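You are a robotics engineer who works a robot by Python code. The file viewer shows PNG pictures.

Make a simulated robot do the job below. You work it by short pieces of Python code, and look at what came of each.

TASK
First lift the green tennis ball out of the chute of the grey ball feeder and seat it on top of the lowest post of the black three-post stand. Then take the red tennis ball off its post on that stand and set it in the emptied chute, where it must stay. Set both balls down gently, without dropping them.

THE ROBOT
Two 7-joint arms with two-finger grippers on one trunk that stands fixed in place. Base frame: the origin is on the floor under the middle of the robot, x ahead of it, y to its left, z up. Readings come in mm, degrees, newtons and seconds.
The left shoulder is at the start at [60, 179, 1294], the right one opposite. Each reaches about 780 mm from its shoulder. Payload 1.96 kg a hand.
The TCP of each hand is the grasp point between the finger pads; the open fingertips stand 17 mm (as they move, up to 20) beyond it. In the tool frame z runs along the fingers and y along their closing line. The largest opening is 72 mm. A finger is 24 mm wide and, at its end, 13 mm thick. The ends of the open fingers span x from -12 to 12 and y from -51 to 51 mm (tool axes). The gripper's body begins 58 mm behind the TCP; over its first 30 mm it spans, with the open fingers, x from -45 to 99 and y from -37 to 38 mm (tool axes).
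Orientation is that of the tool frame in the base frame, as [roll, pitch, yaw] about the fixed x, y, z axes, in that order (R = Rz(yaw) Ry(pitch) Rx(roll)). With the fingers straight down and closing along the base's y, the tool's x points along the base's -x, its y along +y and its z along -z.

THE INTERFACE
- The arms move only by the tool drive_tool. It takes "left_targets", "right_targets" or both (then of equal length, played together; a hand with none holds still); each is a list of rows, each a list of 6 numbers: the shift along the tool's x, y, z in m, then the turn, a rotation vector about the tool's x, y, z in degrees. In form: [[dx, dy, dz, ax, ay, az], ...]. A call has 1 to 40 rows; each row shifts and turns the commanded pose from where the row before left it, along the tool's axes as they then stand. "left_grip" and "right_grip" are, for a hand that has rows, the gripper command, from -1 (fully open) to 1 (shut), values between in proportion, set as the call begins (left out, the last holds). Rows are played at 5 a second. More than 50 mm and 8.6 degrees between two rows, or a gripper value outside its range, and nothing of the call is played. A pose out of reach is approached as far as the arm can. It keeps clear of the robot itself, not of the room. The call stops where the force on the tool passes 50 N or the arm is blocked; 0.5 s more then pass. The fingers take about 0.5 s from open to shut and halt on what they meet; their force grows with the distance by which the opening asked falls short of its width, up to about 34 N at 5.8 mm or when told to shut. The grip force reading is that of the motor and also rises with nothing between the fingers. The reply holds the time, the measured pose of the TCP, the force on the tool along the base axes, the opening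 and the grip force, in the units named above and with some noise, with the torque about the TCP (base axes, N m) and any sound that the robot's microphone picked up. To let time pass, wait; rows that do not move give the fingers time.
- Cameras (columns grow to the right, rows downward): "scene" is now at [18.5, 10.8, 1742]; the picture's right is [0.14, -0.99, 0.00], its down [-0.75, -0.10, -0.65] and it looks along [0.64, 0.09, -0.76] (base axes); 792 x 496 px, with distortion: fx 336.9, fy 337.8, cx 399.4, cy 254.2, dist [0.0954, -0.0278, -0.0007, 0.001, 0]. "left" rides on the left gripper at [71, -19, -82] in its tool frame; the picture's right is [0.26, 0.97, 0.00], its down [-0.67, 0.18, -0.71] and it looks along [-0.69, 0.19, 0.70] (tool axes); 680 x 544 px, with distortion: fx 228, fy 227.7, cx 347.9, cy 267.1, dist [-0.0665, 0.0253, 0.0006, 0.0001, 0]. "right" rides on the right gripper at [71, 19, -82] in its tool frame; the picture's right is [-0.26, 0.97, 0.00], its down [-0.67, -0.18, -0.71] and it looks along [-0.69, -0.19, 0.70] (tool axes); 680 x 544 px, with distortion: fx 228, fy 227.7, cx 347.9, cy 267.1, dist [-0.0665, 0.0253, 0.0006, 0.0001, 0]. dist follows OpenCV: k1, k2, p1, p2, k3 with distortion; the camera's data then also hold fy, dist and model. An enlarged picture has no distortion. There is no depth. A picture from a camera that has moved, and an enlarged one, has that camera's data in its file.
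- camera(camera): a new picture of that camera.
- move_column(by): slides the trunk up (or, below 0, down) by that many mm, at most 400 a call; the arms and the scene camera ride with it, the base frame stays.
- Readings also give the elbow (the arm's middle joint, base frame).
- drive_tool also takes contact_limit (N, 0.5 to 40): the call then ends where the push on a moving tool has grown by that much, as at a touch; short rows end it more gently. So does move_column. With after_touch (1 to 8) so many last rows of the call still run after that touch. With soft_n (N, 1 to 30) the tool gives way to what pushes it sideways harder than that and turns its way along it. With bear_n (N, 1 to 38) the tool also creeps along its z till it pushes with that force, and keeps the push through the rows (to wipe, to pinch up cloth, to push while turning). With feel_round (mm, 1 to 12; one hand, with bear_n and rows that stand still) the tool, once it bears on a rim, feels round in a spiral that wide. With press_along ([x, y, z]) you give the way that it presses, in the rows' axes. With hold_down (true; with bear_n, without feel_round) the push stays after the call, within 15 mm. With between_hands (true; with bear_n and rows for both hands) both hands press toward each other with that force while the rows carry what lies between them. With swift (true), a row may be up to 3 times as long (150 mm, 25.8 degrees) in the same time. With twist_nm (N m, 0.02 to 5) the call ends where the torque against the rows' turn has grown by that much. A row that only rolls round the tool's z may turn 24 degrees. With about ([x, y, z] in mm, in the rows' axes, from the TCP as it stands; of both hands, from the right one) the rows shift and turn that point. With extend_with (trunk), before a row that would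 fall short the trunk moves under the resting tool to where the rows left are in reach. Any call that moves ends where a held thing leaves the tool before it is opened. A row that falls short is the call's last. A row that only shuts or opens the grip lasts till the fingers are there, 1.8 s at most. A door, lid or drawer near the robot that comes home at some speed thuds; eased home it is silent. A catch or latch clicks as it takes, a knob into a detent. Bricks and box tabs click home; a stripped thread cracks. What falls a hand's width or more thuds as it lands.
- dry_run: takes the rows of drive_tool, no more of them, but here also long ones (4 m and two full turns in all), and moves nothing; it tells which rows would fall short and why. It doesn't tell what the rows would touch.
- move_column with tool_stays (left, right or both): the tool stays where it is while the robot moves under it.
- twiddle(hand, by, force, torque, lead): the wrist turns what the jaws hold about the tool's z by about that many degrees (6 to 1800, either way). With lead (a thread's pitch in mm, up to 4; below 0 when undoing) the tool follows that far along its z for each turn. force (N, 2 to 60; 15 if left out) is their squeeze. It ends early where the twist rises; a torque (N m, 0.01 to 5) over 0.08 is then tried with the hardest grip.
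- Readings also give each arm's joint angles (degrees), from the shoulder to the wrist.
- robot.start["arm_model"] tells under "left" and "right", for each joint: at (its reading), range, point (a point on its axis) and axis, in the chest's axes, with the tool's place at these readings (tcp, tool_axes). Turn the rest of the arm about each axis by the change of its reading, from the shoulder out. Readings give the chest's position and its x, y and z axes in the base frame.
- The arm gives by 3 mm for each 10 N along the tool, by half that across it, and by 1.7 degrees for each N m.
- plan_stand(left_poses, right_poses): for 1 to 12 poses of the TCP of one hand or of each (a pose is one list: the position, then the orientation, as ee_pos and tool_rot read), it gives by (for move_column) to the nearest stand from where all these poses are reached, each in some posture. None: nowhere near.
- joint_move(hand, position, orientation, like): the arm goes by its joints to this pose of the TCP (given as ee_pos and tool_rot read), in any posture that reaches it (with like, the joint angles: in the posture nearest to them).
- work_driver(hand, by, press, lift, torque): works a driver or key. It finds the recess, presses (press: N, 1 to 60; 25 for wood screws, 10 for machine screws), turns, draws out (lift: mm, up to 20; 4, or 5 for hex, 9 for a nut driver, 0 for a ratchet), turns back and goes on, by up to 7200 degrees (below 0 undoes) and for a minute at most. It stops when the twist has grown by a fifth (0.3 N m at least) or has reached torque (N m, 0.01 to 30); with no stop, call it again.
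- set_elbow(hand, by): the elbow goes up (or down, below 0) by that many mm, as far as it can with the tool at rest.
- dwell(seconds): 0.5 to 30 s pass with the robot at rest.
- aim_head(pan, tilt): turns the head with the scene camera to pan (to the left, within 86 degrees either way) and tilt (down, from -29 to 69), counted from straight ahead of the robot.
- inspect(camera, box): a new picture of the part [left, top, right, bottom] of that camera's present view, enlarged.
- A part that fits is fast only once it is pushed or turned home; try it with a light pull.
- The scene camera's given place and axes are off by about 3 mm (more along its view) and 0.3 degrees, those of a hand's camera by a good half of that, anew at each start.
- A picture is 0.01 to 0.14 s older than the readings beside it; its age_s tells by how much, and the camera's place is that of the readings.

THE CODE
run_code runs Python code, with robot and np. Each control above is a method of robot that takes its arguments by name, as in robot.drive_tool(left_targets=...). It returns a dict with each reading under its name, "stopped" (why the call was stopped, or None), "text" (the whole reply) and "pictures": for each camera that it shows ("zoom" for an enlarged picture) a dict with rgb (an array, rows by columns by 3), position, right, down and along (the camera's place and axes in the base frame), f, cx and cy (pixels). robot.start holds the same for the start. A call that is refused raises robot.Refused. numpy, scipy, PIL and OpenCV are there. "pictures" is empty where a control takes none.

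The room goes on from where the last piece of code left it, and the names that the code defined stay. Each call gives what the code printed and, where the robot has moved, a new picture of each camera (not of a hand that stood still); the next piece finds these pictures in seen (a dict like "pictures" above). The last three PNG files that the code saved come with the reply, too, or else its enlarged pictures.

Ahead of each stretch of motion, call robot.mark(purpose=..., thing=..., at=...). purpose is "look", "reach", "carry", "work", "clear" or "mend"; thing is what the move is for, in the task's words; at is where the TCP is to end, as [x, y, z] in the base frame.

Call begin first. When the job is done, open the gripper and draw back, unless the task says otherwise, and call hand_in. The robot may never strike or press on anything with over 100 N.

Request:
begin()

```text
The code runs in /workdir/runs/start0.
t: 0.0
left_ee_pos: [364.4, 172.1, 1484.5]
left_tool_rot: [-180.0, 0.0, -180.0]
left_wrist_force: [1.0, -1.3, -0.5]
left_torque: [0.0, -0.04, -0.03]
left_opening: 71.9
left_finger_force: 0.0
left_joint angles: [-81.7, -17.7, -61.3, 82.5, 163.9, -105.6, -162.9]
left_elbow: [77.8, 247.4, 1555.3]
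right_ee_pos: [329.7, -86.9, 1518.1]
right_tool_rot: [179.9, 0.0, 180.0]
right_wrist_force: [-0.9, 0.2, -0.1]
right_torque: [0.02, 0.0, 0.0]
right_opening: 72.3
right_finger_force: 0.0
right_joint angles: [-97.7, -17.8, -57.3, 76.5, 163.9, -112.5, -144.6]
right_elbow: [97.7, -239.9, 1555.7]
trunk travel left (down, up): [-839.0, 151.0]
chest position: [1.6, 0.1, 1293.5]
chest axes: [[1.0, 0.0, -0.0009], [0.0, 1.0, -0.0002], [0.0009, 0.0002, 1.0]]
head pan, tilt: [7.8, 49.5]
at 0 s; pictures: scene, right, left
```

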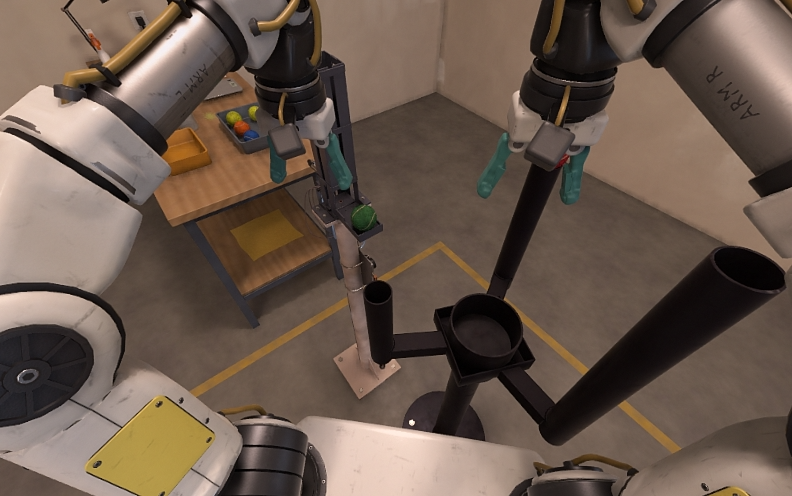

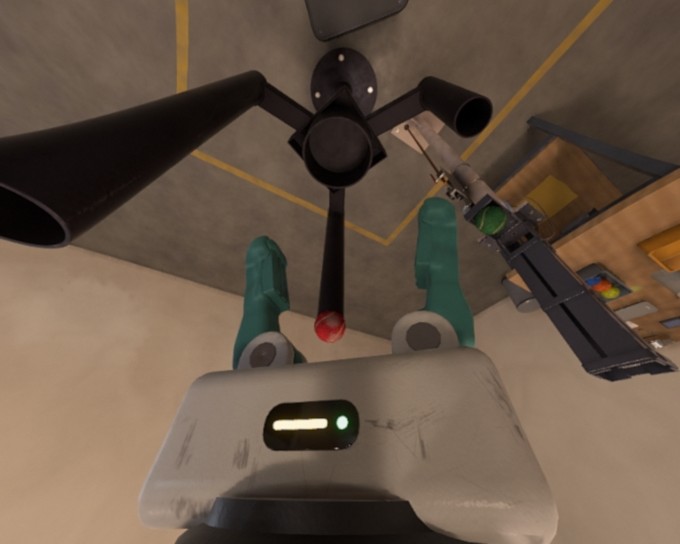

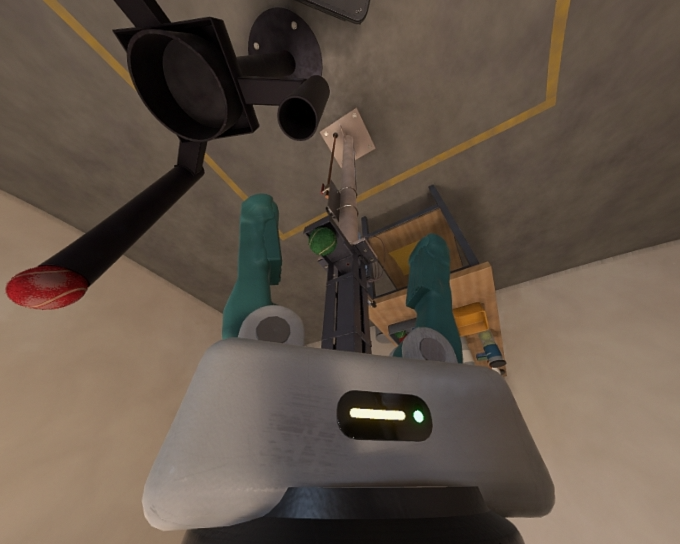

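```python
s=robot.start
print(s.keys())
for k,v in s['pictures'].items():
    print(k,{a:(b if a!='rgb' else b.shape) for a,b in v.items()})
print(s['arm_model'])
z1=robot.inspect(camera='scene',box=[300,160,420,260])
z2=robot.inspect(camera='right',box=[440,170,580,290])
z3=robot.inspect(camera='left',box=[280,190,400,300])
print(z1['text'])
print({a:(b if a!='rgb' else b.shape) for a,b in z1['pictures']['zoom'].items()})
```

```text
dict_keys(['stopped', 'text', 't', 'left_ee_pos', 'left_tool_rot', 'left_wrist_force', 'left_torque', 'left_opening', 'left_finger_force', 'left_joint angles', 'left_elbow', 'right_ee_pos', 'right_tool_rot', 'right_wrist_force', 'right_torque', 'right_opening', 'right_finger_force', 'right_joint angles', 'right_elbow', 'trunk travel left (down, up)', 'chest position', 'chest axes', 'head pan, tilt', 'pictures', 'arm_model'])
scene {'position': array([  18.5,   10.8, 1742. ]), 'right': array([ 1.358e-01, -9.907e-01,  1.000e-04]), 'down': array([-0.7537, -0.1034, -0.6491]), 'along': array([ 0.6431,  0.0881, -0.7607]), 'f': 336.9, 'cx': 399.4, 'cy': 254.2, 'fy': 337.8, 'dist': array([ 0.0954, -0.0278, -0.0007,  0.001 ,  0.    ]), 'model': 'radial', 'age_s': 0.039, 'rgb': (496, 792, 3)}
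right {'position': array([ 258. ,  -67. , 1599.7]), 'right': array([ 2.621e-01,  9.650e-01, -8.000e-04]), 'down': array([ 0.6754, -0.1828,  0.7144]), 'along': array([ 0.6893, -0.1879, -0.6997]), 'f': 228.0, 'cx': 347.9, 'cy': 267.1, 'fy': 227.7, 'dist': array([-0.0665,  0.0253,  0.0006,  0.0001,  0.    ]), 'model': 'radial', 'age_s': 0.041, 'rgb': (544, 680, 3)}
left {'position': array([ 292.8,  153.9, 1564.7]), 'right': array([-2.617e-01,  9.652e-01,  9.000e-04]), 'down': array([0.6752, 0.1824, 0.7147]), 'along': array([ 0.6895,  0.1876, -0.6994]), 'f': 228.0, 'cx': 347.9, 'cy': 267.1, 'fy': 227.7, 'dist': array([-0.0665,  0.0253,  0.0006,  0.0001,  0.    ]), 'model': 'radial', 'age_s': 0.025, 'rgb': (544, 680, 3)}
{'left': {'at': [-81.74, -17.74, -61.32, 82.48, 163.86, -105.64, -162.86], 'range': [[-129.0, 129.0], [-18.0, 155.0], [-147.0, 147.0], [2.0, 147.0], [-164.0, 164.0], [-115.0, 55.0], [-172.0, 172.0]], 'point': [[58.9, 178.3, -99.5], [58.8, 178.3, 0.5], [55.2, 202.7, 77.6], [79.0, 248.3, 262.7], [165.4, 231.7, 321.7], [361.2, 171.2, 379.3], [361.3, 171.3, 309.3]], 'axis': [[-0.0009, -0.0002, 1.0], [0.9896, 0.1437, 0.001], [0.0447, -0.3013, -0.9525], [0.3551, 0.896, -0.2668], [-0.9199, 0.284, -0.2704], [-0.2948, -0.9556, -0.0009], [-0.0011, -0.0006, 1.0]], 'slides': [False, False, False, False, False, False, False], 'tcp': [361.4, 171.3, 191.3], 'tool_axes': [[-1.0, 0.0001, -0.0011], [0.0001, 1.0, 0.0006], [0.0011, 0.0006, -1.0]]}, 'right': {'at': [-97.65, -17.76, -57.26, 76.51, 163.86, -112.5, -144.64], 'range': [[-129.0, 129.0], [-18.0, 155.0], [-147.0, 147.0], [2.0, 147.0], [-164.0, 164.0], [-115.0, 55.0], [-172.0, 172.0]], 'point': [[58.9, -178.8, -99.6], [58.8, -178.8, 0.4], [62.0, -203.3, 77.5], [95.9, -238.9, 263.2], [166.5, -200.6, 332.3], [326.9, -86.7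, 413.9], [326.9, -86.7, 343.9]], 'axis': [[0.0009, 0.0002, -1.0], [-0.9911, -0.1332, -0.001], [0.0397, -0.3025, 0.9523], [-0.6429, 0.7218, 0.2561], [0.753, 0.5347, 0.3834], [0.5787, -0.8155, 0.0006], [0.0011, 0.0, -1.0]], 'slides': [False, False, False, False, False, False, False], 'tcp': [327.1, -86.7, 225.9], 'tool_axes': [[-1.0, 0.0, -0.0011], [0.0, 1.0, 0.0], [0.0011, 0.0, -1.0]]}}
5.03 times; it has an f, cx and cy of its own
{'position': array([  18.5,   10.8, 1742. ]), 'right': array([ 1.358e-01, -9.907e-01,  1.000e-04]), 'down': array([-0.7537, -0.1034, -0.6491]), 'along': array([ 0.6431,  0.0881, -0.7607]), 'f': 1695.5, 'cx': 592.3, 'cy': 468.9, 'age_s': 0.039, 'rgb': (498, 792, 3)}
at 0 s; pictures: 002_zoom.png, 003_zoom.png, 004_zoom.png
```

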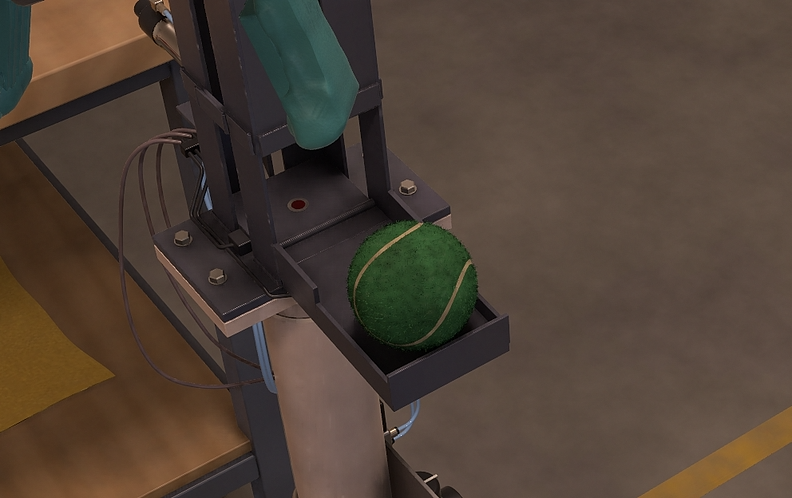

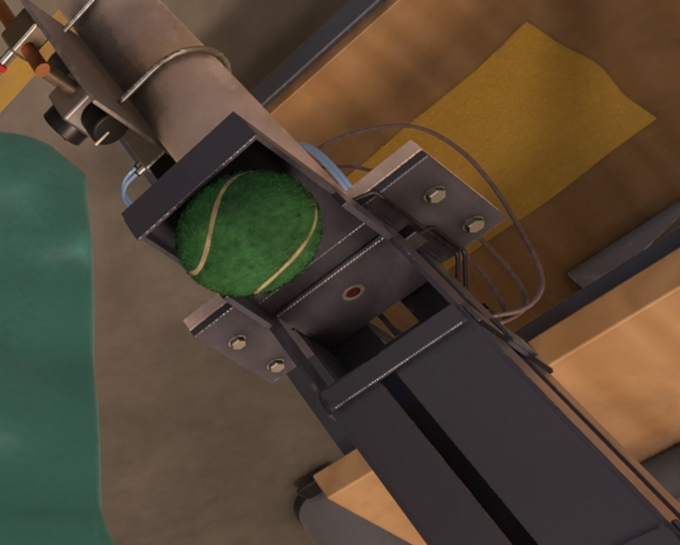

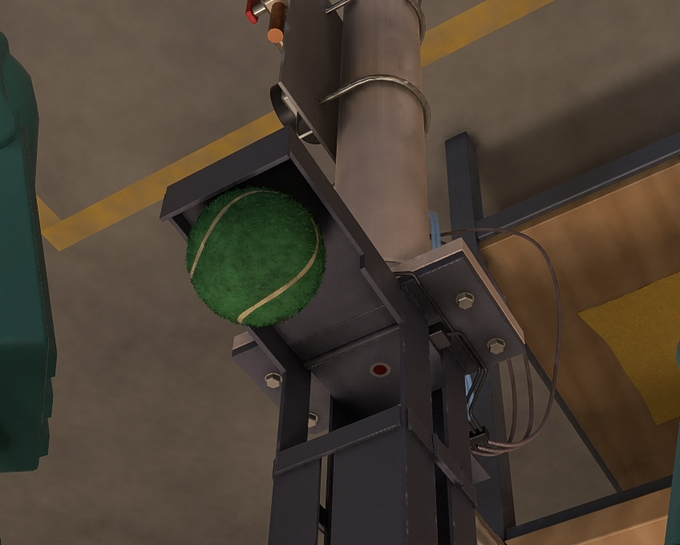

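```python
import cv2
from PIL import Image
from scipy.spatial.transform import Rotation as Rot
def ray(p,u,v):
    if 'dist' in p and p.get('dist') is not None:
        K=np.array([[p['f'],0,p['cx']],[0,p.get('fy',p['f']),p['cy']],[0,0,1]])
        x,y=cv2.undistortPointsIter(np.array([[[u,v]]],float),K,np.array(p['dist']),None,None,(3,100,1e-9))[0,0]
    else:
        x=(u-p['cx'])/p['f'];y=(v-p['cy'])/p.get('fy',p['f'])
    d=p['right']*x+p['down']*y+p['along']
    return np.array(p['position'],float),d/np.linalg.norm(d)
def proj(p,X):
    d=np.array(X,float)-p['position']
    c=np.array([d@p['right'],d@p['down'],d@p['along']])
    if 'dist' in p:
        K=np.array([[p['f'],0,p['cx']],[0,p.get('fy',p['f']),p['cy']],[0,0,1]])
        return cv2.projectPoints(c[None],np.zeros(3),np.zeros(3),K,np.array(p['dist']))[0][0,0]
    return np.array([p['cx']+p['f']*c[0]/c[2],p['cy']+p['f']*c[1]/c[2]])
def tri(*rs):
    A=np.zeros((3,3));b=np.zeros(3)
    for o,d in rs:
        M=np.eye(3)-np.outer(d,d);A+=M;b+=M@o
    X=np.linalg.solve(A,b)
    return X,[round(float(np.linalg.norm(np.cross(X-o,d))),1) for o,d in rs]
def zoom(cam,box):
    return robot.inspect(camera=cam,box=box)['pictures']['zoom']
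G=[z['pictures']['zoom'] for z in (z1,z2,z3)]
print('green',tri(ray(G[0],413,285),ray(G[1],250,233),ray(G[2],256,256)))
print('front corner R top',tri(ray(G[0],509,316),ray(G[1],141,237),ray(G[2],161,218)))
print('front corner L top',tri(ray(G[0],387,378),ray(G[1],256,137),ray(G[2],291,155)))
a1=zoom('scene',[330,255,430,385])
a2=zoom('right',[410,60,510,150])
a3=zoom('left',[255,60,345,150])
```

```text
green (array([ 642.03487709,  188.06391238, 1139.54765513]), [2.8, 2.4, 1.5])
front corner R top (array([ 645.7683181 ,  139.52187094, 1120.14959235]), [2.6, 1.8, 1.4])
front corner L top (array([ 599.39675984,  194.90375787, 1112.93968584]), [2.5, 2.8, 1.7])
at 0 s; pictures: 005_zoom.png, 006_zoom.png, 007_zoom.png
```

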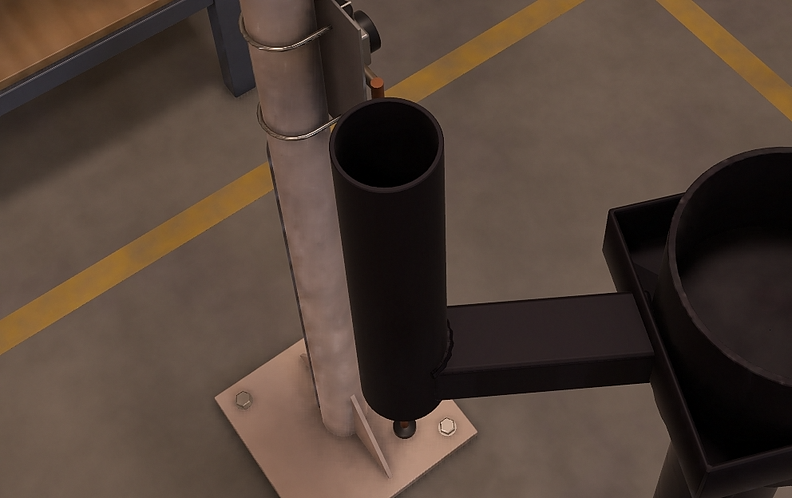

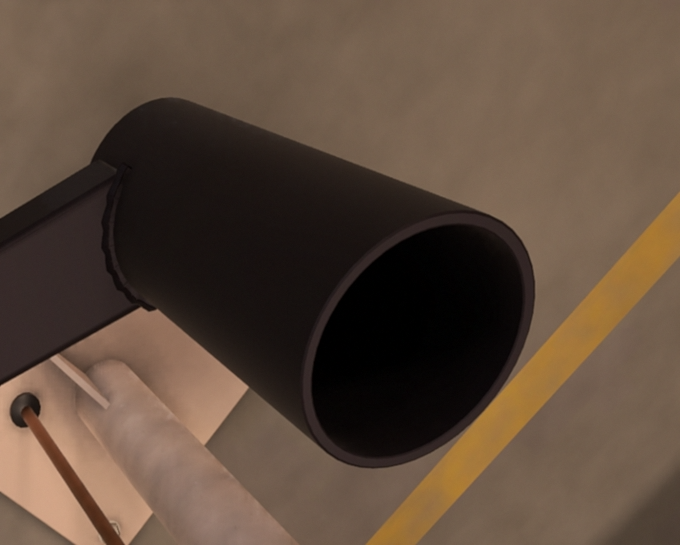

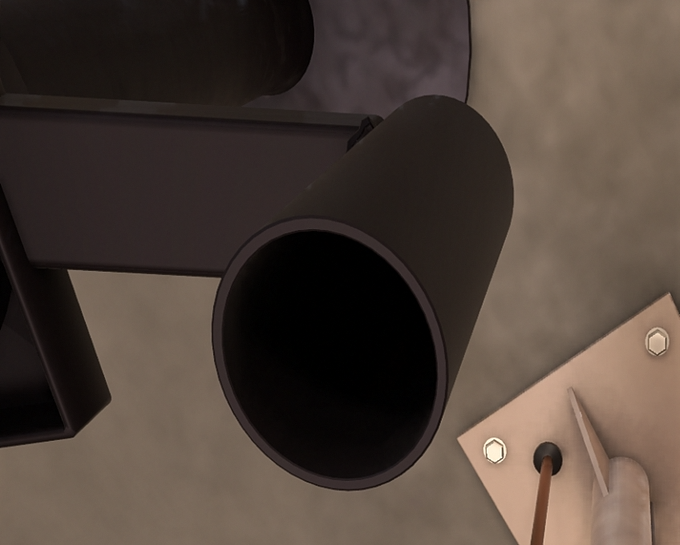

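```python
b1=zoom('scene',[500,110,620,210])
b2=zoom('right',[290,290,370,360])
b3=zoom('left',[0,230,130,340])
```

```text
at 0 s; pictures: 008_zoom.png, 009_zoom.png, 010_zoom.png
```

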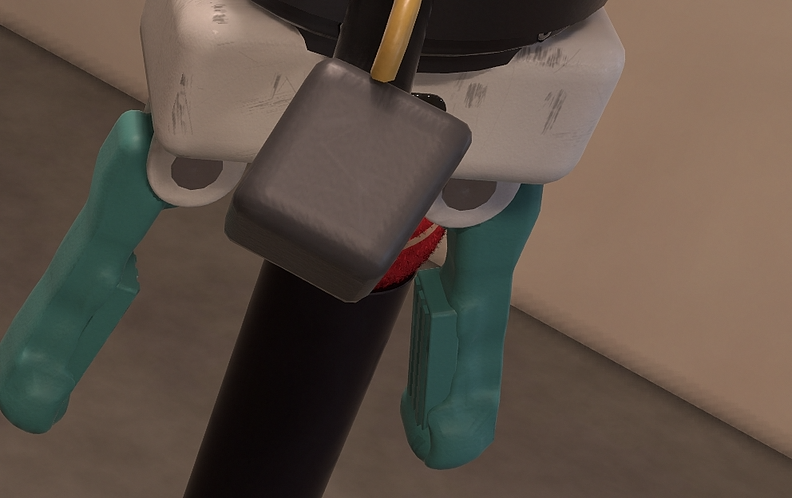

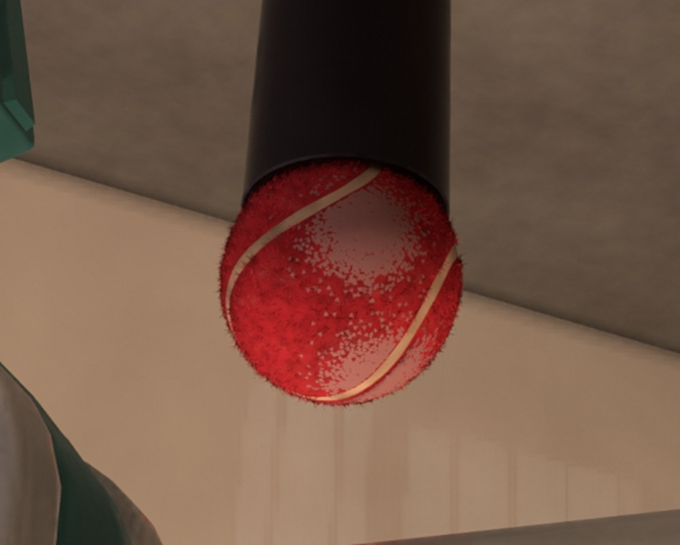

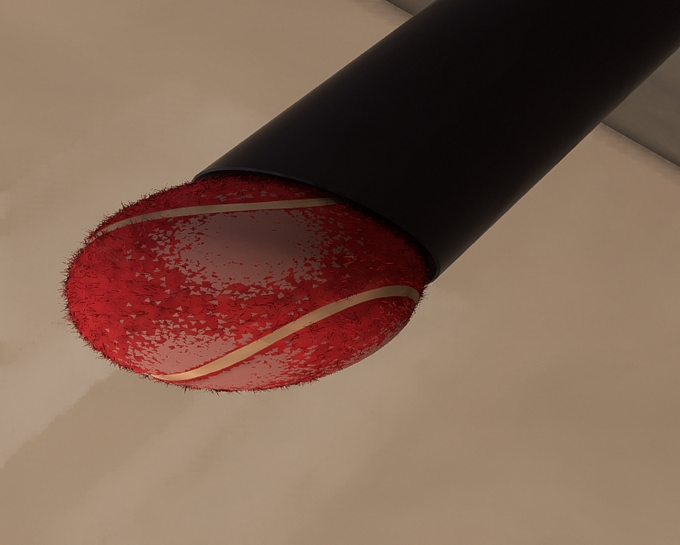

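```python
from scipy.optimize import least_squares
def cone(p,pts):
    D=np.array([ray(p,*q)[1] for q in pts])
    n=np.linalg.lstsq(D,np.ones(len(D)),rcond=None)[0]
    c=1/np.linalg.norm(n);ax=n*c
    return (np.array(p['position'],float),ax),np.arccos(c),np.degrees(np.arccos(D@ax)-np.arccos(c)).round(2)
r2=cone(b2,[(221,285),(240,348),(285,391),(335,404),(400,387),(445,343),(462,280),(452,232),(232,232)])
r3=cone(b3,[(66,290),(85,340),(150,377),(230,391),(320,376),(390,337),(424,290),(95,233),(150,196)])
X,e=tri(r2[0],r3[0]);print('red',X,e,[np.linalg.norm(X-r[0][0])*np.sin(r[1]) for r in (r2,r3)],r2[2],r3[2])
RED=X
def mask_pts(p,col):
    im=p['rgb'].astype(float)
    if col=='g': m=(im[...,1]>im[...,0]*1.15)&(im[...,1]>im[...,2]*1.35)
    else: m=(im[...,0]>im[...,1]*2)&(im[...,0]>im[...,2]*2)&(im[...,0]>40)
    m=cv2.morphologyEx(m.astype(np.uint8),cv2.MORPH_OPEN,np.ones((3,3)))
    m=cv2.morphologyEx(m,cv2.MORPH_CLOSE,np.ones((15,15)))
    cs=cv2.findContours(m,cv2.RETR_EXTERNAL,cv2.CHAIN_APPROX_NONE)[0]
    c=max(cs,key=cv2.contourArea)
    return cv2.convexHull(c)[:,0].astype(float)
gs=[cone(p,mask_pts(p,'g')) for p in G]
X,e=tri(*[g[0] for g in gs]);print('green',X,e,[np.linalg.norm(X-r[0][0])*np.sin(r[1]) for r in gs])
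GREEN=X
def rimfit(views,x0):
    def res(x):
        out=[]
        for p,pts in views:
            for q in pts:
                o,d=ray(p,*q);t=(x[2]-o[2])/d[2];P=o+t*d
                out.append(np.hypot(P[0]-x[0],P[1]-x[1])-x[3])
        return out
    r=least_squares(res,x0);return r.x,np.round(r.fun,1)
V=[(a1,[(329,146),(387,97),(444,143),(387,193),(346,112),(428,110),(428,178),(346,180)]),
   (a2,[(302,390),(370,467),(535,290),(465,211),(345,275),(480,412),(400,228),(320,445)]),
   (a3,[(212,340),(312,217),(448,375),(350,490),(243,248),(405,265),(425,455),(255,447)])]
print(rimfit(V,[350,80,1250,25]))
for i in range(3):
    print(i,rimfit([V[j] for j in range(3) if j!=i],[350,80,1250,25])[0])
c1=zoom('scene',[680,220,792,320])
c2=zoom('right',[0,150,120,270])
c3=zoom('right',[500,230,680,400])
```

```text
red [ 667.73496422 -218.19606244 1349.48413203] [1.0, 1.0] [np.float64(33.305561154959165), np.float64(33.2805062707049)] [ 0.01 -0.01  0.   -0.01 -0.01  0.03  0.01 -0.03  0.  ] [-0.01  0.02 -0.01  0.03 -0.02 -0.05  0.04 -0.03  0.01]
green [ 645.32893339  188.68453567 1135.22294599] [3.0, 2.0, 1.8] [np.float64(33.81671770420409), np.float64(34.30006727409701), np.float64(34.47080975259263)]
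(array([ 390.93878955,  104.81930422, 1179.40513923,   29.80465257]), array([ 0.6, -1.1, -1. ,  0.8, -0.1, -1.3,  0.4,  0.9, -0.5,  1.1,  0.5,
       -1. , -0.9,  1. , -1.1,  0.6,  1. ,  0.5, -0.7, -0.7,  0.7, -0.4,
       -0.3,  0.9]))
0 [ 390.71998307  104.20638272 1182.11426714   29.70472568]
1 [ 390.25809959  104.65961801 1179.56786768   29.78903501]
2 [ 393.18970202  106.57459198 1174.85571383   30.02844627]
at 0 s; pictures: 011_zoom.png, 012_zoom.png, 013_zoom.png
```

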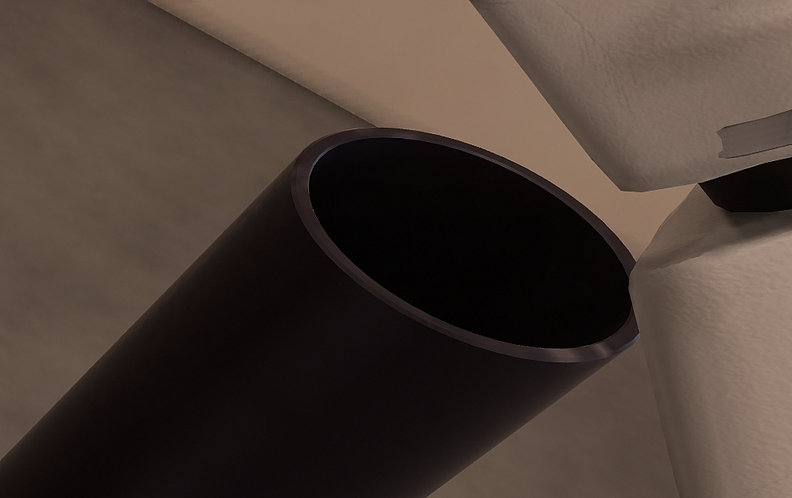

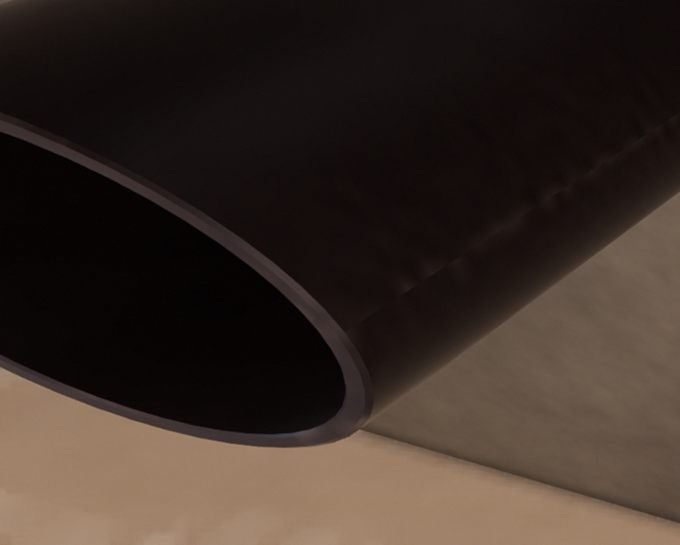

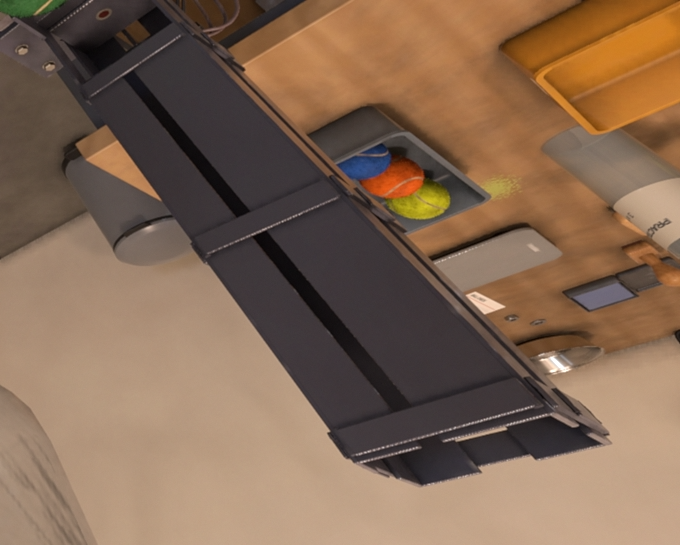

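```python
V2=[(c1,[(291,180),(310,143),(370,128),(480,150),(590,212),(560,362),(440,335),(330,258),(620,348)]),
    (c2,[(0,113),(150,178),(300,285),(373,395),(290,447),(150,422),(10,368)])]
print('tall',rimfit(V2,[330,-300,1480,30]))
# tray points
pts={'front R top':[(509,316),(141,237),(161,218)],
'front L top':[(387,378),(256,137),(291,155)],
'front R bot':[(508,350),(123,214),(167,187)],
'front L bot':[(393,411),(233,113),(288,127)],
'red dot':[(297,204),(353,292),(379,369)],
'bolt1':[(216,275),(434,195),(464,300)],
'bolt2':[(182,238),(475,224),(495,346)],
'bolt3':[(407,186),(237,343),(272,381)],
'band L top':[(259,136),(466,320),(407,425)],
'band R top':[(381,84),(333,411),(274,476)],
'side L step top':[(316,288),None,(361,264)],
'side L back top':[(279,245),None,(400,325)],
}
for k,v in pts.items():
    X,e=tri(*[ray(G[i],*q) for i,q in enumerate(v) if q]);print(k,X.round(1),e)
d1=zoom('scene',[290,30,390,130])
d2=zoom('scene',[335,190,395,245])
d3=zoom('left',[295,210,365,280])
```

```text
tall (array([ 267.06118918, -282.12797645, 1483.48726769,   29.36225   ]), array([ 2.3, -0.1, -3.7, -7. , -6.7,  1.5,  4.5,  4.3, -1.2, -7. , -3.8,
       -0.5,  3.3,  5.4,  4.9,  3.8]))
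front R top [ 645.8  139.5 1120.1] [2.6, 1.8, 1.4]
front L top [ 599.4  194.9 1112.9] [2.5, 2.8, 1.7]
front R bot [ 647.2  139.8 1093.2] [3.5, 2.3, 2.0]
front L bot [ 597.6  192.6 1090.5] [3.2, 1.9, 2.2]
red dot [ 733.4  276.  1106. ] [3.5, 2.2, 2.4]
bolt1 [ 678.4  309.9 1096.6] [2.7, 2.0, 2.1]
bolt2 [ 705.2  337.6 1098. ] [3.1, 2.2, 2.1]
bolt3 [ 766.5  219.  1098.5] [4.2, 2.3, 2.5]
band L top [ 682.2  274.  1195. ] [2.3, 2.3, 0.1]
band R top [ 726.   217.8 1202.9] [4.2, 2.6, 1.8]
side L step top [ 637.8  239.6 1132.7] [1.4, 1.4]
side L back top [ 690.5  275.6 1111.7] [2.0, 2.0]
at 0 s; pictures: 014_zoom.png, 015_zoom.png, 016_zoom.png
```

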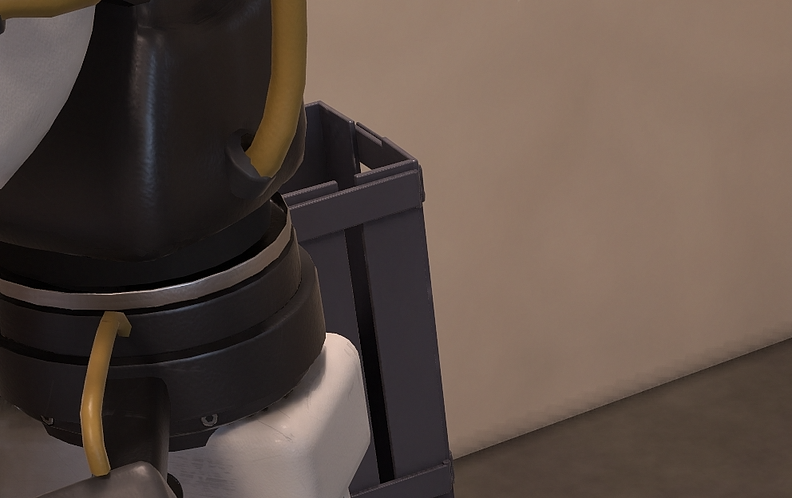

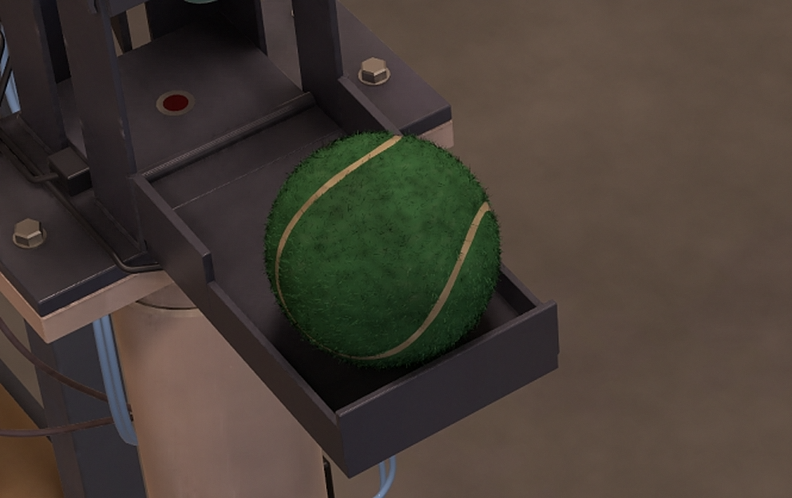

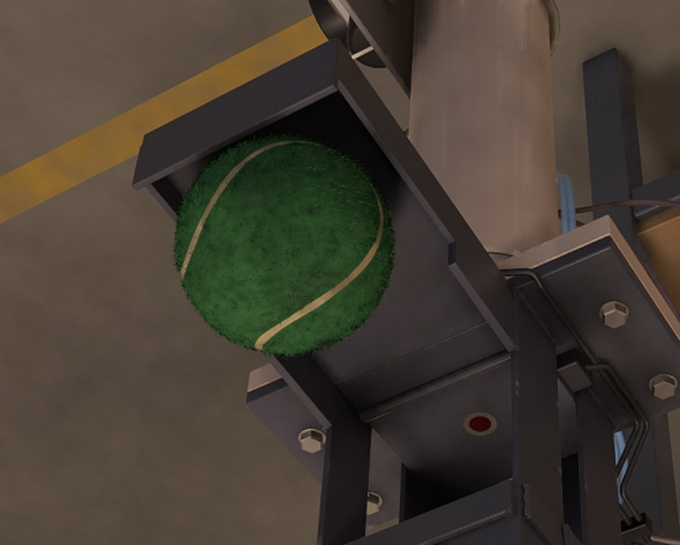

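```python
d4=zoom('right',[462,190,532,260])
P2={'FRtop':[(556,303),(134,186)],'FLtop':[(338,417),(337,86)],'FRbot':[(557,367),(145,135)],'FLbot':[(350,477),(334,41)],
'Lstep top':[(206,254),(452,265)],'Lstep bot':[(212,283),(451,243)],'Lback':[(138,177),(511,348)],'Rback':[(342,77),(328,428)],
'dot':[(175,102),(480,424)],'bolt1':[(28,230),(614,315)],'bolt3':[(374,68),(311,441)]}
for k,v in P2.items():
    X,e=tri(ray(d2,*v[0]),ray(d3,*v[1]));print(k,X.round(1),e,proj(d4,X).round())
print('tower top R',tri(ray(d1,419,165),ray(c3,345,457)))
for p,q in ((c1,V2[0][1]),(c2,V2[1][1])):
    P=[]
    for u in q:
        o,d=ray(p,*u);P.append(o+d*(1480-o[2])/d[2])
    P=np.array(P)[:,:2];A=np.c_[2*P,np.ones(len(P))];x=np.linalg.lstsq(A,(P**2).sum(1),rcond=None)[0]
    r=np.sqrt(x[2]+x[0]**2+x[1]**2);C=np.array([x[0],x[1],1480]);print('tall',o+(C-o)*30/r)
```

```text
FRtop [ 643.5  139.5 1122.1] [2.1, 2.1] [105. 240.]
FLtop [ 595.7  193.6 1115.7] [1.8, 1.8] [302.  61.]
FRbot [ 641.3  139.6 1098. ] [2.2, 2.2] [ 80. 194.]
FLbot [ 595.6  191.8 1091.7] [2.4, 2.4] [261.  25.]
Lstep top [ 647.5  243.1 1123.8] [2.1, 2.1] [452. 181.]
Lstep bot [ 648.7  243.1 1111. ] [2.2, 2.2] [431. 163.]
Lback [ 679.1  272.  1121.9] [2.1, 2.1] [522. 239.]
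Rback [ 720.5  217.8 1133.3] [2.6, 2.6] [334. 390.]
dot [ 727.8  274.5 1110.1] [2.5, 2.5] [474. 331.]
bolt1 [ 676.2  309.2 1097.8] [1.9, 1.9] [609. 166.]
bolt3 [ 750.1  216.1 1112.2] [2.3, 2.3] [286. 416.]
tower top R (array([ 729.28826877,  217.58164635, 1467.10583849]), [3.5, 3.5])
tall [ 282.4132702  -299.13502781 1463.72601861]
tall [ 273.85477744 -294.99919476 1477.88244049]
at 0 s; pictures: 017_zoom.png
```

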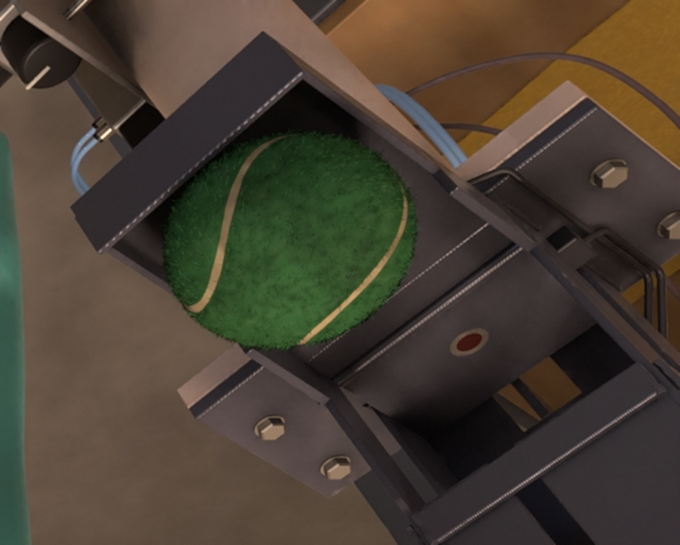

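```python
e1=zoom('scene',[410,220,480,270])
e2=zoom('right',[355,215,420,270])
e3=zoom('left',[255,210,320,265])
```

```text
at 0 s; pictures: 018_zoom.png, 019_zoom.png, 020_zoom.png
```

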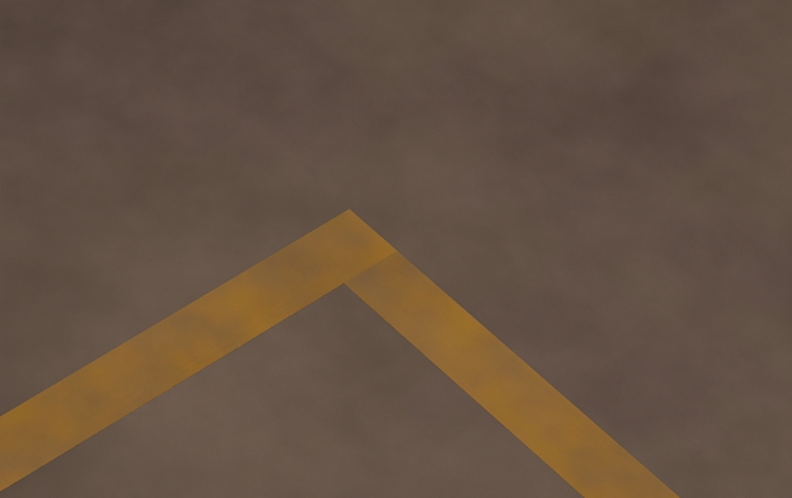

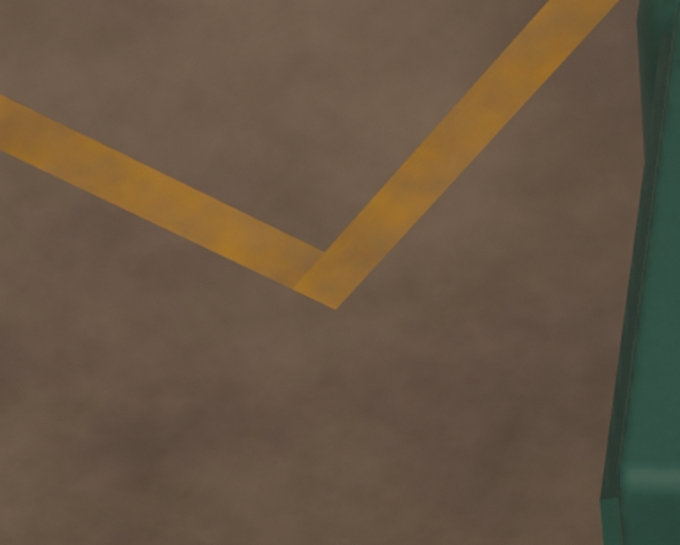

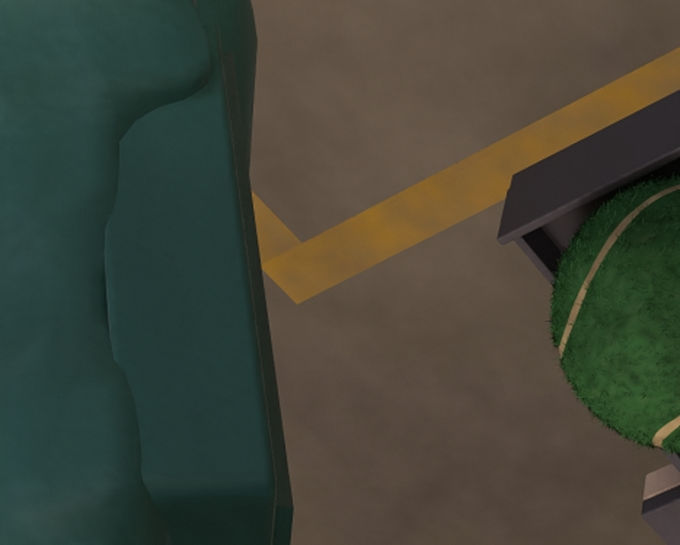

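```python
f1=zoom('scene',[420,285,550,395])
f2=zoom('right',[280,95,395,200])
f3=zoom('left',[110,5,270,150])
for i,p in enumerate((f1,f2,f3)):
    Image.fromarray((255*(p['rgb']/255.)**0.5).astype(np.uint8)).save(f'f{i}.png')
```

```text
at 0 s; pictures: f0.png, f1.png, f2.png
```

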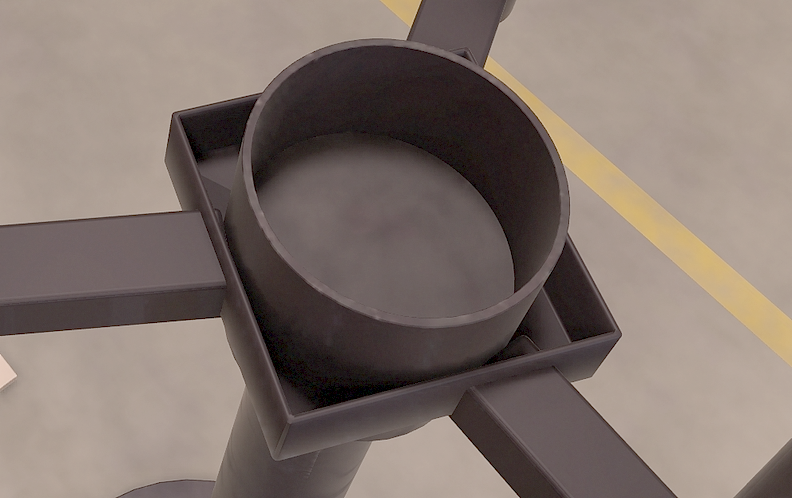

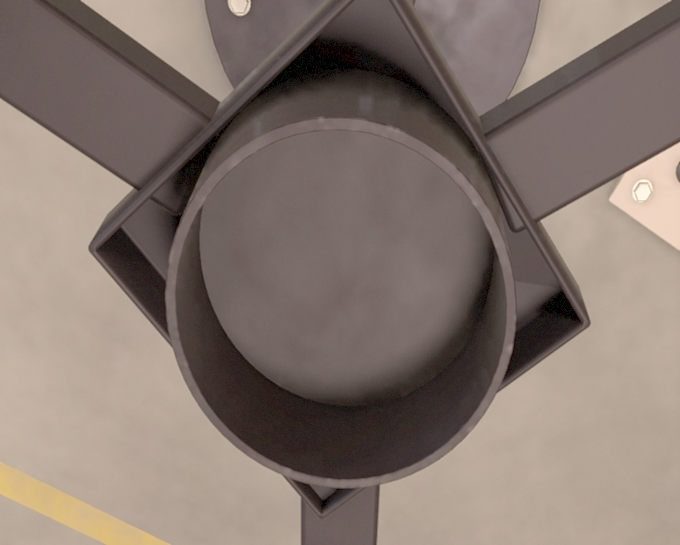

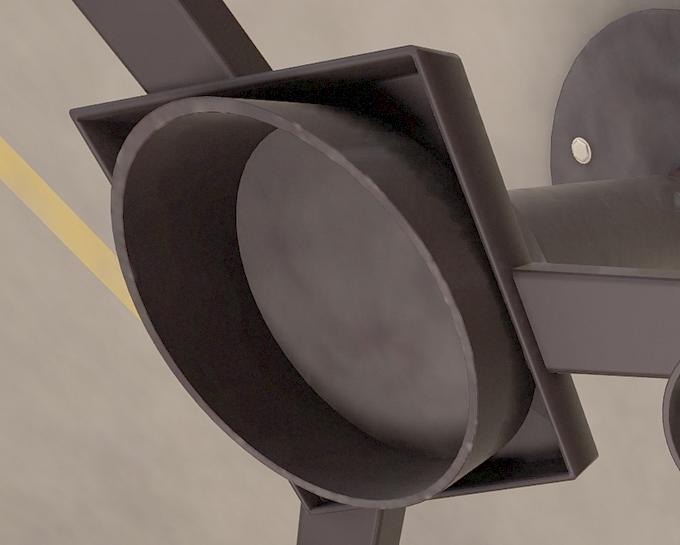

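```python
# cameras: 0 scene,1 right,2 left
obs={
'tape_o':[(0,e1,349.5,209),(1,e2,336,309),(2,e3,297,304)],
'tape_i':[(0,e1,344,283),(1,e2,326,251),(2,e3,300,241)],
'grom':[(0,a1,404,428),(1,a2,25,409),(2,a3,547,458)],
'pb1':[(0,a1,243,398),(2,a3,656,342)],
'pb2':[(0,a1,447,427),(2,a3,494,451),(1,f2,642,191)],
'FRtop':[(0,d2,556,303),(2,d3,134,186),(1,d4,99,251)],
'FLtop':[(0,d2,338,417),(2,d3,337,86),(1,d4,301,72)],
'FLbot':[(0,d2,350,477),(2,d3,334,41),(1,d4,262,32)],
'dot':[(0,d2,175,102),(2,d3,480,424),(1,d4,469,342)],
'bolt1':[(0,d2,28,229),(2,d3,615,316),(1,d4,612,175)],
'bolt3':[(0,d2,374,66),(2,d3,311,442),(1,d4,271,429)],
'Rback':[(0,d2,342,77),(2,d3,328,428),(1,d4,325,402)],
'Lback':[(0,d2,138,177),(2,d3,511,348),(1,d4,528,250)],
'Lstep':[(0,d2,206,254),(2,d3,452,265),(1,d4,453,192)],
'Lstepb':[(0,d2,212,283),(2,d3,451,243)],
'sqL':[(0,f1,174,113),(1,f2,589,323),(2,f3,573,478)],
'sqR':[(0,f1,620,335),(1,f2,90,248),(2,f3,70,111)],
'sqF':[(0,f1,466,48),(1,f2,322,515),(2,f3,311,513)],
'sqN':[(0,f1,289,423),(2,f3,416,47)],
}
R0={k:[(c,ray(p,u,v)) for c,p,u,v in vs] for k,vs in obs.items()}
R0['green']=[(i,gs[i][0]) for i in range(3)]
R0['red']=[(1,r2[0]),(2,r3[0])]
names=list(R0)
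X0=np.array([tri(*[r for c,r in R0[k]])[0] for k in names])
rimr=[(i,ray(p,*q)) for i,(p,qs) in enumerate(V) for q in qs]
def corr(x,c,r):
    return r[0]+x[c*6:c*6+3],Rot.from_rotvec(np.radians(x[c*6+3:c*6+6])).apply(r[1])
def res(x):
    out=[]
    X=dict(zip(names,x[22:].reshape(-1,3)))
    for c,(sp,sr) in enumerate([(2.5,.25),(1.2,.14),(1.2,.14)]):
        out+=list(x[c*6:c*6+3]/sp)+list(x[c*6+3:c*6+6]/sr)
    for k in names:
        for c,r in R0[k]:
            o,d=corr(x,c,r);w=X[k]-o;w/=np.linalg.norm(w);out+=list((w-d)/0.0009)
    for c,r in rimr:
        o,d=corr(x,c,r);P=o+d*(x[20]-o[2])/d[2];out.append((np.hypot(P[0]-x[18],P[1]-x[19])-x[21])/0.5)
    out+=[X['tape_o'][2]/1,X['tape_i'][2]/1,(X['FRtop'][2]-X['FLtop'][2])/.5,(X['bolt1'][2]-X['bolt3'][2])/.5,(X['Rback'][2]-X['Lback'][2])/.5]
    out+=[(X[k][2]-X['sqL'][2])/.5 for k in('sqR','sqF','sqN')]
    return np.array(out)
sol=least_squares(res,np.r_[np.zeros(18),391,105,1180,30,X0.ravel()],loss='soft_l1')
print(sol.x[:18].reshape(3,6).round(2),'rim',sol.x[18:22].round(1),np.sqrt(np.mean(sol.fun**2)))
XB=dict(zip(names,sol.x[22:].reshape(-1,3)))
for k in names:print(k,XB[k].round(1))
print([np.linalg.norm(XB['red']-r[0][0])*np.sin(r[1]) for r in (r2,r3)],[np.linalg.norm(XB['green']-r[0][0])*np.sin(r[1]) for r in gs])
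```

```text
[[-1.19  3.2   4.13 -0.28 -0.11 -0.36]
 [ 0.11  0.38 -1.78  0.05  0.01  0.08]
 [ 0.14 -1.11  0.57 -0.01  0.02  0.02]] rim [ 389.7  103.4 1184.6   29.5] 2.285765610747375
tape_o [1659.6  -69.9   -0. ]
tape_i [1588.1  -70.2    0. ]
grom [714.9 187.4   9.2]
pb1 [451.1 219.6 711.3]
pb2 [724.3 129.9   6.5]
FRtop [ 644.9  137.5 1123.4]
FLtop [ 592.5  190.5 1123.3]
FLbot [ 591.9  188.6 1099.8]
dot [ 725.9  271.  1115. ]
bolt1 [ 669.8  303.8 1108.2]
bolt3 [ 758.   214.9 1108.3]
Rback [ 723.2  215.8 1133.9]
Lback [ 671.1  266.6 1133.8]
Lstep [ 643.3  239.3 1131.8]
Lstepb [ 645.5  239.5 1117.9]
sqL [495.3 -23.5 975.1]
sqR [ 392.9 -261.5  975.1]
sqF [ 562.4 -192.4  975. ]
sqN [323.9 -90.6 975. ]
green [ 639.6  185.3 1143. ]
red [ 663.2 -215.  1351.6]
[np.float64(32.9283011807367), np.float64(32.93853543105662)] [np.float64(33.43644785029091), np.float64(33.76733975914072), np.float64(33.86123100880229)]
at 0 s; pictures: none, as the robot has not moved
```

```python
del R0['pb1']
names=list(R0)
X0=np.array([tri(*[r for c,r in R0[k]])[0] for k in names])
sol=least_squares(res,np.r_[np.zeros(18),391,105,1180,30,X0.ravel()],loss='soft_l1')
print(sol.x[:18].reshape(3,6).round(2),'rim',sol.x[18:22].round(1),np.sqrt(np.mean(sol.fun**2)))
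XB=dict(zip(names,sol.x[22:].reshape(-1,3)))
for k in names:print(k,XB[k].round(1))
print([np.linalg.norm(XB['red']-r[0][0])*np.sin(r[1]) for r in (r2,r3)],[np.linalg.norm(XB['green']-r[0][0])*np.sin(r[1]) for r in gs])
import inspect as _i
print([m for m in dir(robot) if not m.startswith('_')])
```

```text
[[-1.28  3.    4.45 -0.26 -0.1  -0.36]
 [ 0.11  0.37 -1.68  0.06  0.01  0.09]
 [ 0.16 -1.07  0.52 -0.01  0.02  0.03]] rim [ 389.7  103.5 1184.7   29.5] 0.3774016938455919
tape_o [1659.4  -69.5   -0. ]
tape_i [1588.   -69.8    0. ]
grom [714.8 187.7   9.1]
pb2 [724.1 130.1   6.5]
FRtop [ 644.8  137.5 1123.6]
FLtop [ 592.4  190.5 1123.5]
FLbot [ 591.7  188.7 1100.1]
dot [ 725.6  271.  1115.3]
bolt1 [ 669.5  303.8 1108.5]
bolt3 [ 757.7  214.9 1108.5]
Rback [ 722.9  215.9 1134.2]
Lback [ 670.9  266.6 1134.1]
Lstep [ 643.1  239.3 1132.1]
Lstepb [ 644.9  239.4 1118.5]
sqL [495.3 -23.4 974.9]
sqR [ 392.8 -261.5  974.9]
sqF [ 562.5 -192.4  974.9]
sqN [323.9 -90.6 974.9]
green [ 639.4  185.4 1143.2]
red [ 663.3 -215.  1351.5]
[np.float64(32.93345747370156), np.float64(32.94138828646966)] [np.float64(33.42655134135224), np.float64(33.75485698901076), np.float64(33.84430787151372)]
['Refused', 'start']
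at 0 s; pictures: none, as the robot has not moved
```

```python
AM=s['arm_model']
GREEN=XB['green'].copy();RED=XB['red'].copy();POST=sol.x[18:21].copy();TALL=np.array([275,-295,1478.])
def fk(hand,q,chest=np.array([1.6,0.1,1293.5])):
    m=AM[hand];R=np.eye(3);t=np.zeros(3);pts=[]
    for i in range(7):
        p=np.array(m['point'][i]);a=np.array(m['axis'][i]);a=a/np.linalg.norm(a)
        pts.append(R@p+t+chest)
        th=np.radians(q[i]-m['at'][i]);K=np.array([[0,-a[2],a[1]],[a[2],0,-a[0]],[-a[1],a[0],0]])
        Ri=np.eye(3)+np.sin(th)*K+(1-np.cos(th))*K@K
        t=t+R@(p-Ri@p);R=R@Ri
    return R@np.array(m['tcp'])+t+chest,R@np.array(m['tool_axes']).T,np.array(pts)
def ori(az,tilt,roll=0):
    # tilt: from straight down toward azimuth az; roll 0 = camera on the robot's side / underneath
    return (Rot.from_euler('z',az,degrees=True)*Rot.from_euler('y',-tilt,degrees=True)).as_matrix()@np.diag([-1.,1,-1])@Rot.from_euler('z',roll,degrees=True).as_matrix()
def rpy(R):return Rot.from_matrix(R).as_euler('xyz',degrees=True)
def pose(r,h):return np.array(r[h+'_ee_pos'],float),Rot.from_euler('xyz',r[h+'_tool_rot'],degrees=True).as_matrix()
def rows_from(p0,R0_,poses):
    out=[];p,R=p0,R0_
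    for p1,R1 in poses:
        out.append([float(x) for x in np.r_[R.T@(np.array(p1)-p)/1000,Rot.from_matrix(R.T@R1).as_rotvec(degrees=True)]]);p,R=np.array(p1),R1
    return out
def ik(hand,p,R,q0,chest=np.array([1.6,0.1,1293.5]),w=0.02):
    lo,hi=np.array(AM[hand]['range']).T
    def f(q):
        P,RR,_=fk(hand,q,chest);return np.r_[P-p,Rot.from_matrix(R.T@RR).as_rotvec(degrees=True)*4,w*(q-q0)]
    r=least_squares(f,np.clip(q0,lo+.01,hi-.01),bounds=(lo,hi));return r.x,np.linalg.norm(r.fun[:6])
pL,RL=pose(s,'left');pR,RR_=pose(s,'right')
for tilt in (15,30,45):
    Rg=ori(45,tilt)
    d=robot.dry_run(left_targets=rows_from(pL,RL,[(GREEN-Rg[:,2]*90,Rg),(GREEN,Rg)]))
    print(tilt,{k:v for k,v in d.items() if k!='pictures'})
for tilt in (30,45,60):
    Rg=ori(0,tilt)
    d=robot.dry_run(right_targets=rows_from(pR,RR_,[(RED-Rg[:,2]*90,Rg),(RED,Rg)]))
    print('R',tilt,d['text'])
```

```text
15 {'stopped': None, 'text': 'left hand would fall short: row 1, 2 (row 1: joint 1, 2 at its end (1 is at the shoulder); short by 213.0 mm and 28.0 degrees; another posture of the arm reaches the last pose; with extend_with the robot looks for a place from which the rows are in reach)', 'left hand would fall short': 'row 1, 2 (row 1: joint 1, 2 at its end (1 is at the shoulder); short by 213.0 mm and 28.0 degrees; another posture of the arm reaches the last pose; with extend_with the robot looks for a place from which the rows are in reach)'}
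30 {'stopped': None, 'text': 'left hand would fall short: row 1, 2 (row 1: joint 1, 2 at its end (1 is at the shoulder); short by 175.0 mm and 26.0 degrees; another posture of the arm reaches the last pose; with extend_with the robot looks for a place from which the rows are in reach)', 'left hand would fall short': 'row 1, 2 (row 1: joint 1, 2 at its end (1 is at the shoulder); short by 175.0 mm and 26.0 degrees; another posture of the arm reaches the last pose; with extend_with the robot looks for a place from which the rows are in reach)'}
45 {'stopped': None, 'text': 'left hand would fall short: row 1, 2 (row 1: joint 1, 2 at its end (1 is at the shoulder); short by 149.0 mm and 26.0 degrees; another posture of the arm reaches the last pose; with extend_with the robot looks for a place from which the rows are in reach)', 'left hand would fall short': 'row 1, 2 (row 1: joint 1, 2 at its end (1 is at the shoulder); short by 149.0 mm and 26.0 degrees; another posture of the arm reaches the last pose; with extend_with the robot looks for a place from which the rows are in reach)'}
R 30 right hand would fall short: row 1, 2 (row 1: joint 1, 2 at its end (1 is at the shoulder); short by 142.0 mm and 13.0 degrees; another posture of the arm reaches the last pose; with extend_with the robot looks for a place from which the rows are in reach)
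R 45 right hand would fall short: row 1, 2 (row 1: joint 1, 2, 7 at its end (1 is at the shoulder); short by 6.0 mm and 1.0 degrees; another posture of the arm reaches the last pose; with extend_with the robot looks for a place from which the rows are in reach)
R 60 right hand would fall short: row 2 (row 2: joint 1, 2 at its end (1 is at the shoulder); short by 55.0 mm and 0.0 degrees; another posture of the arm reaches the last pose; with extend_with the robot looks for a place from which the rows are in reach)
at 0 s; pictures: scene
```

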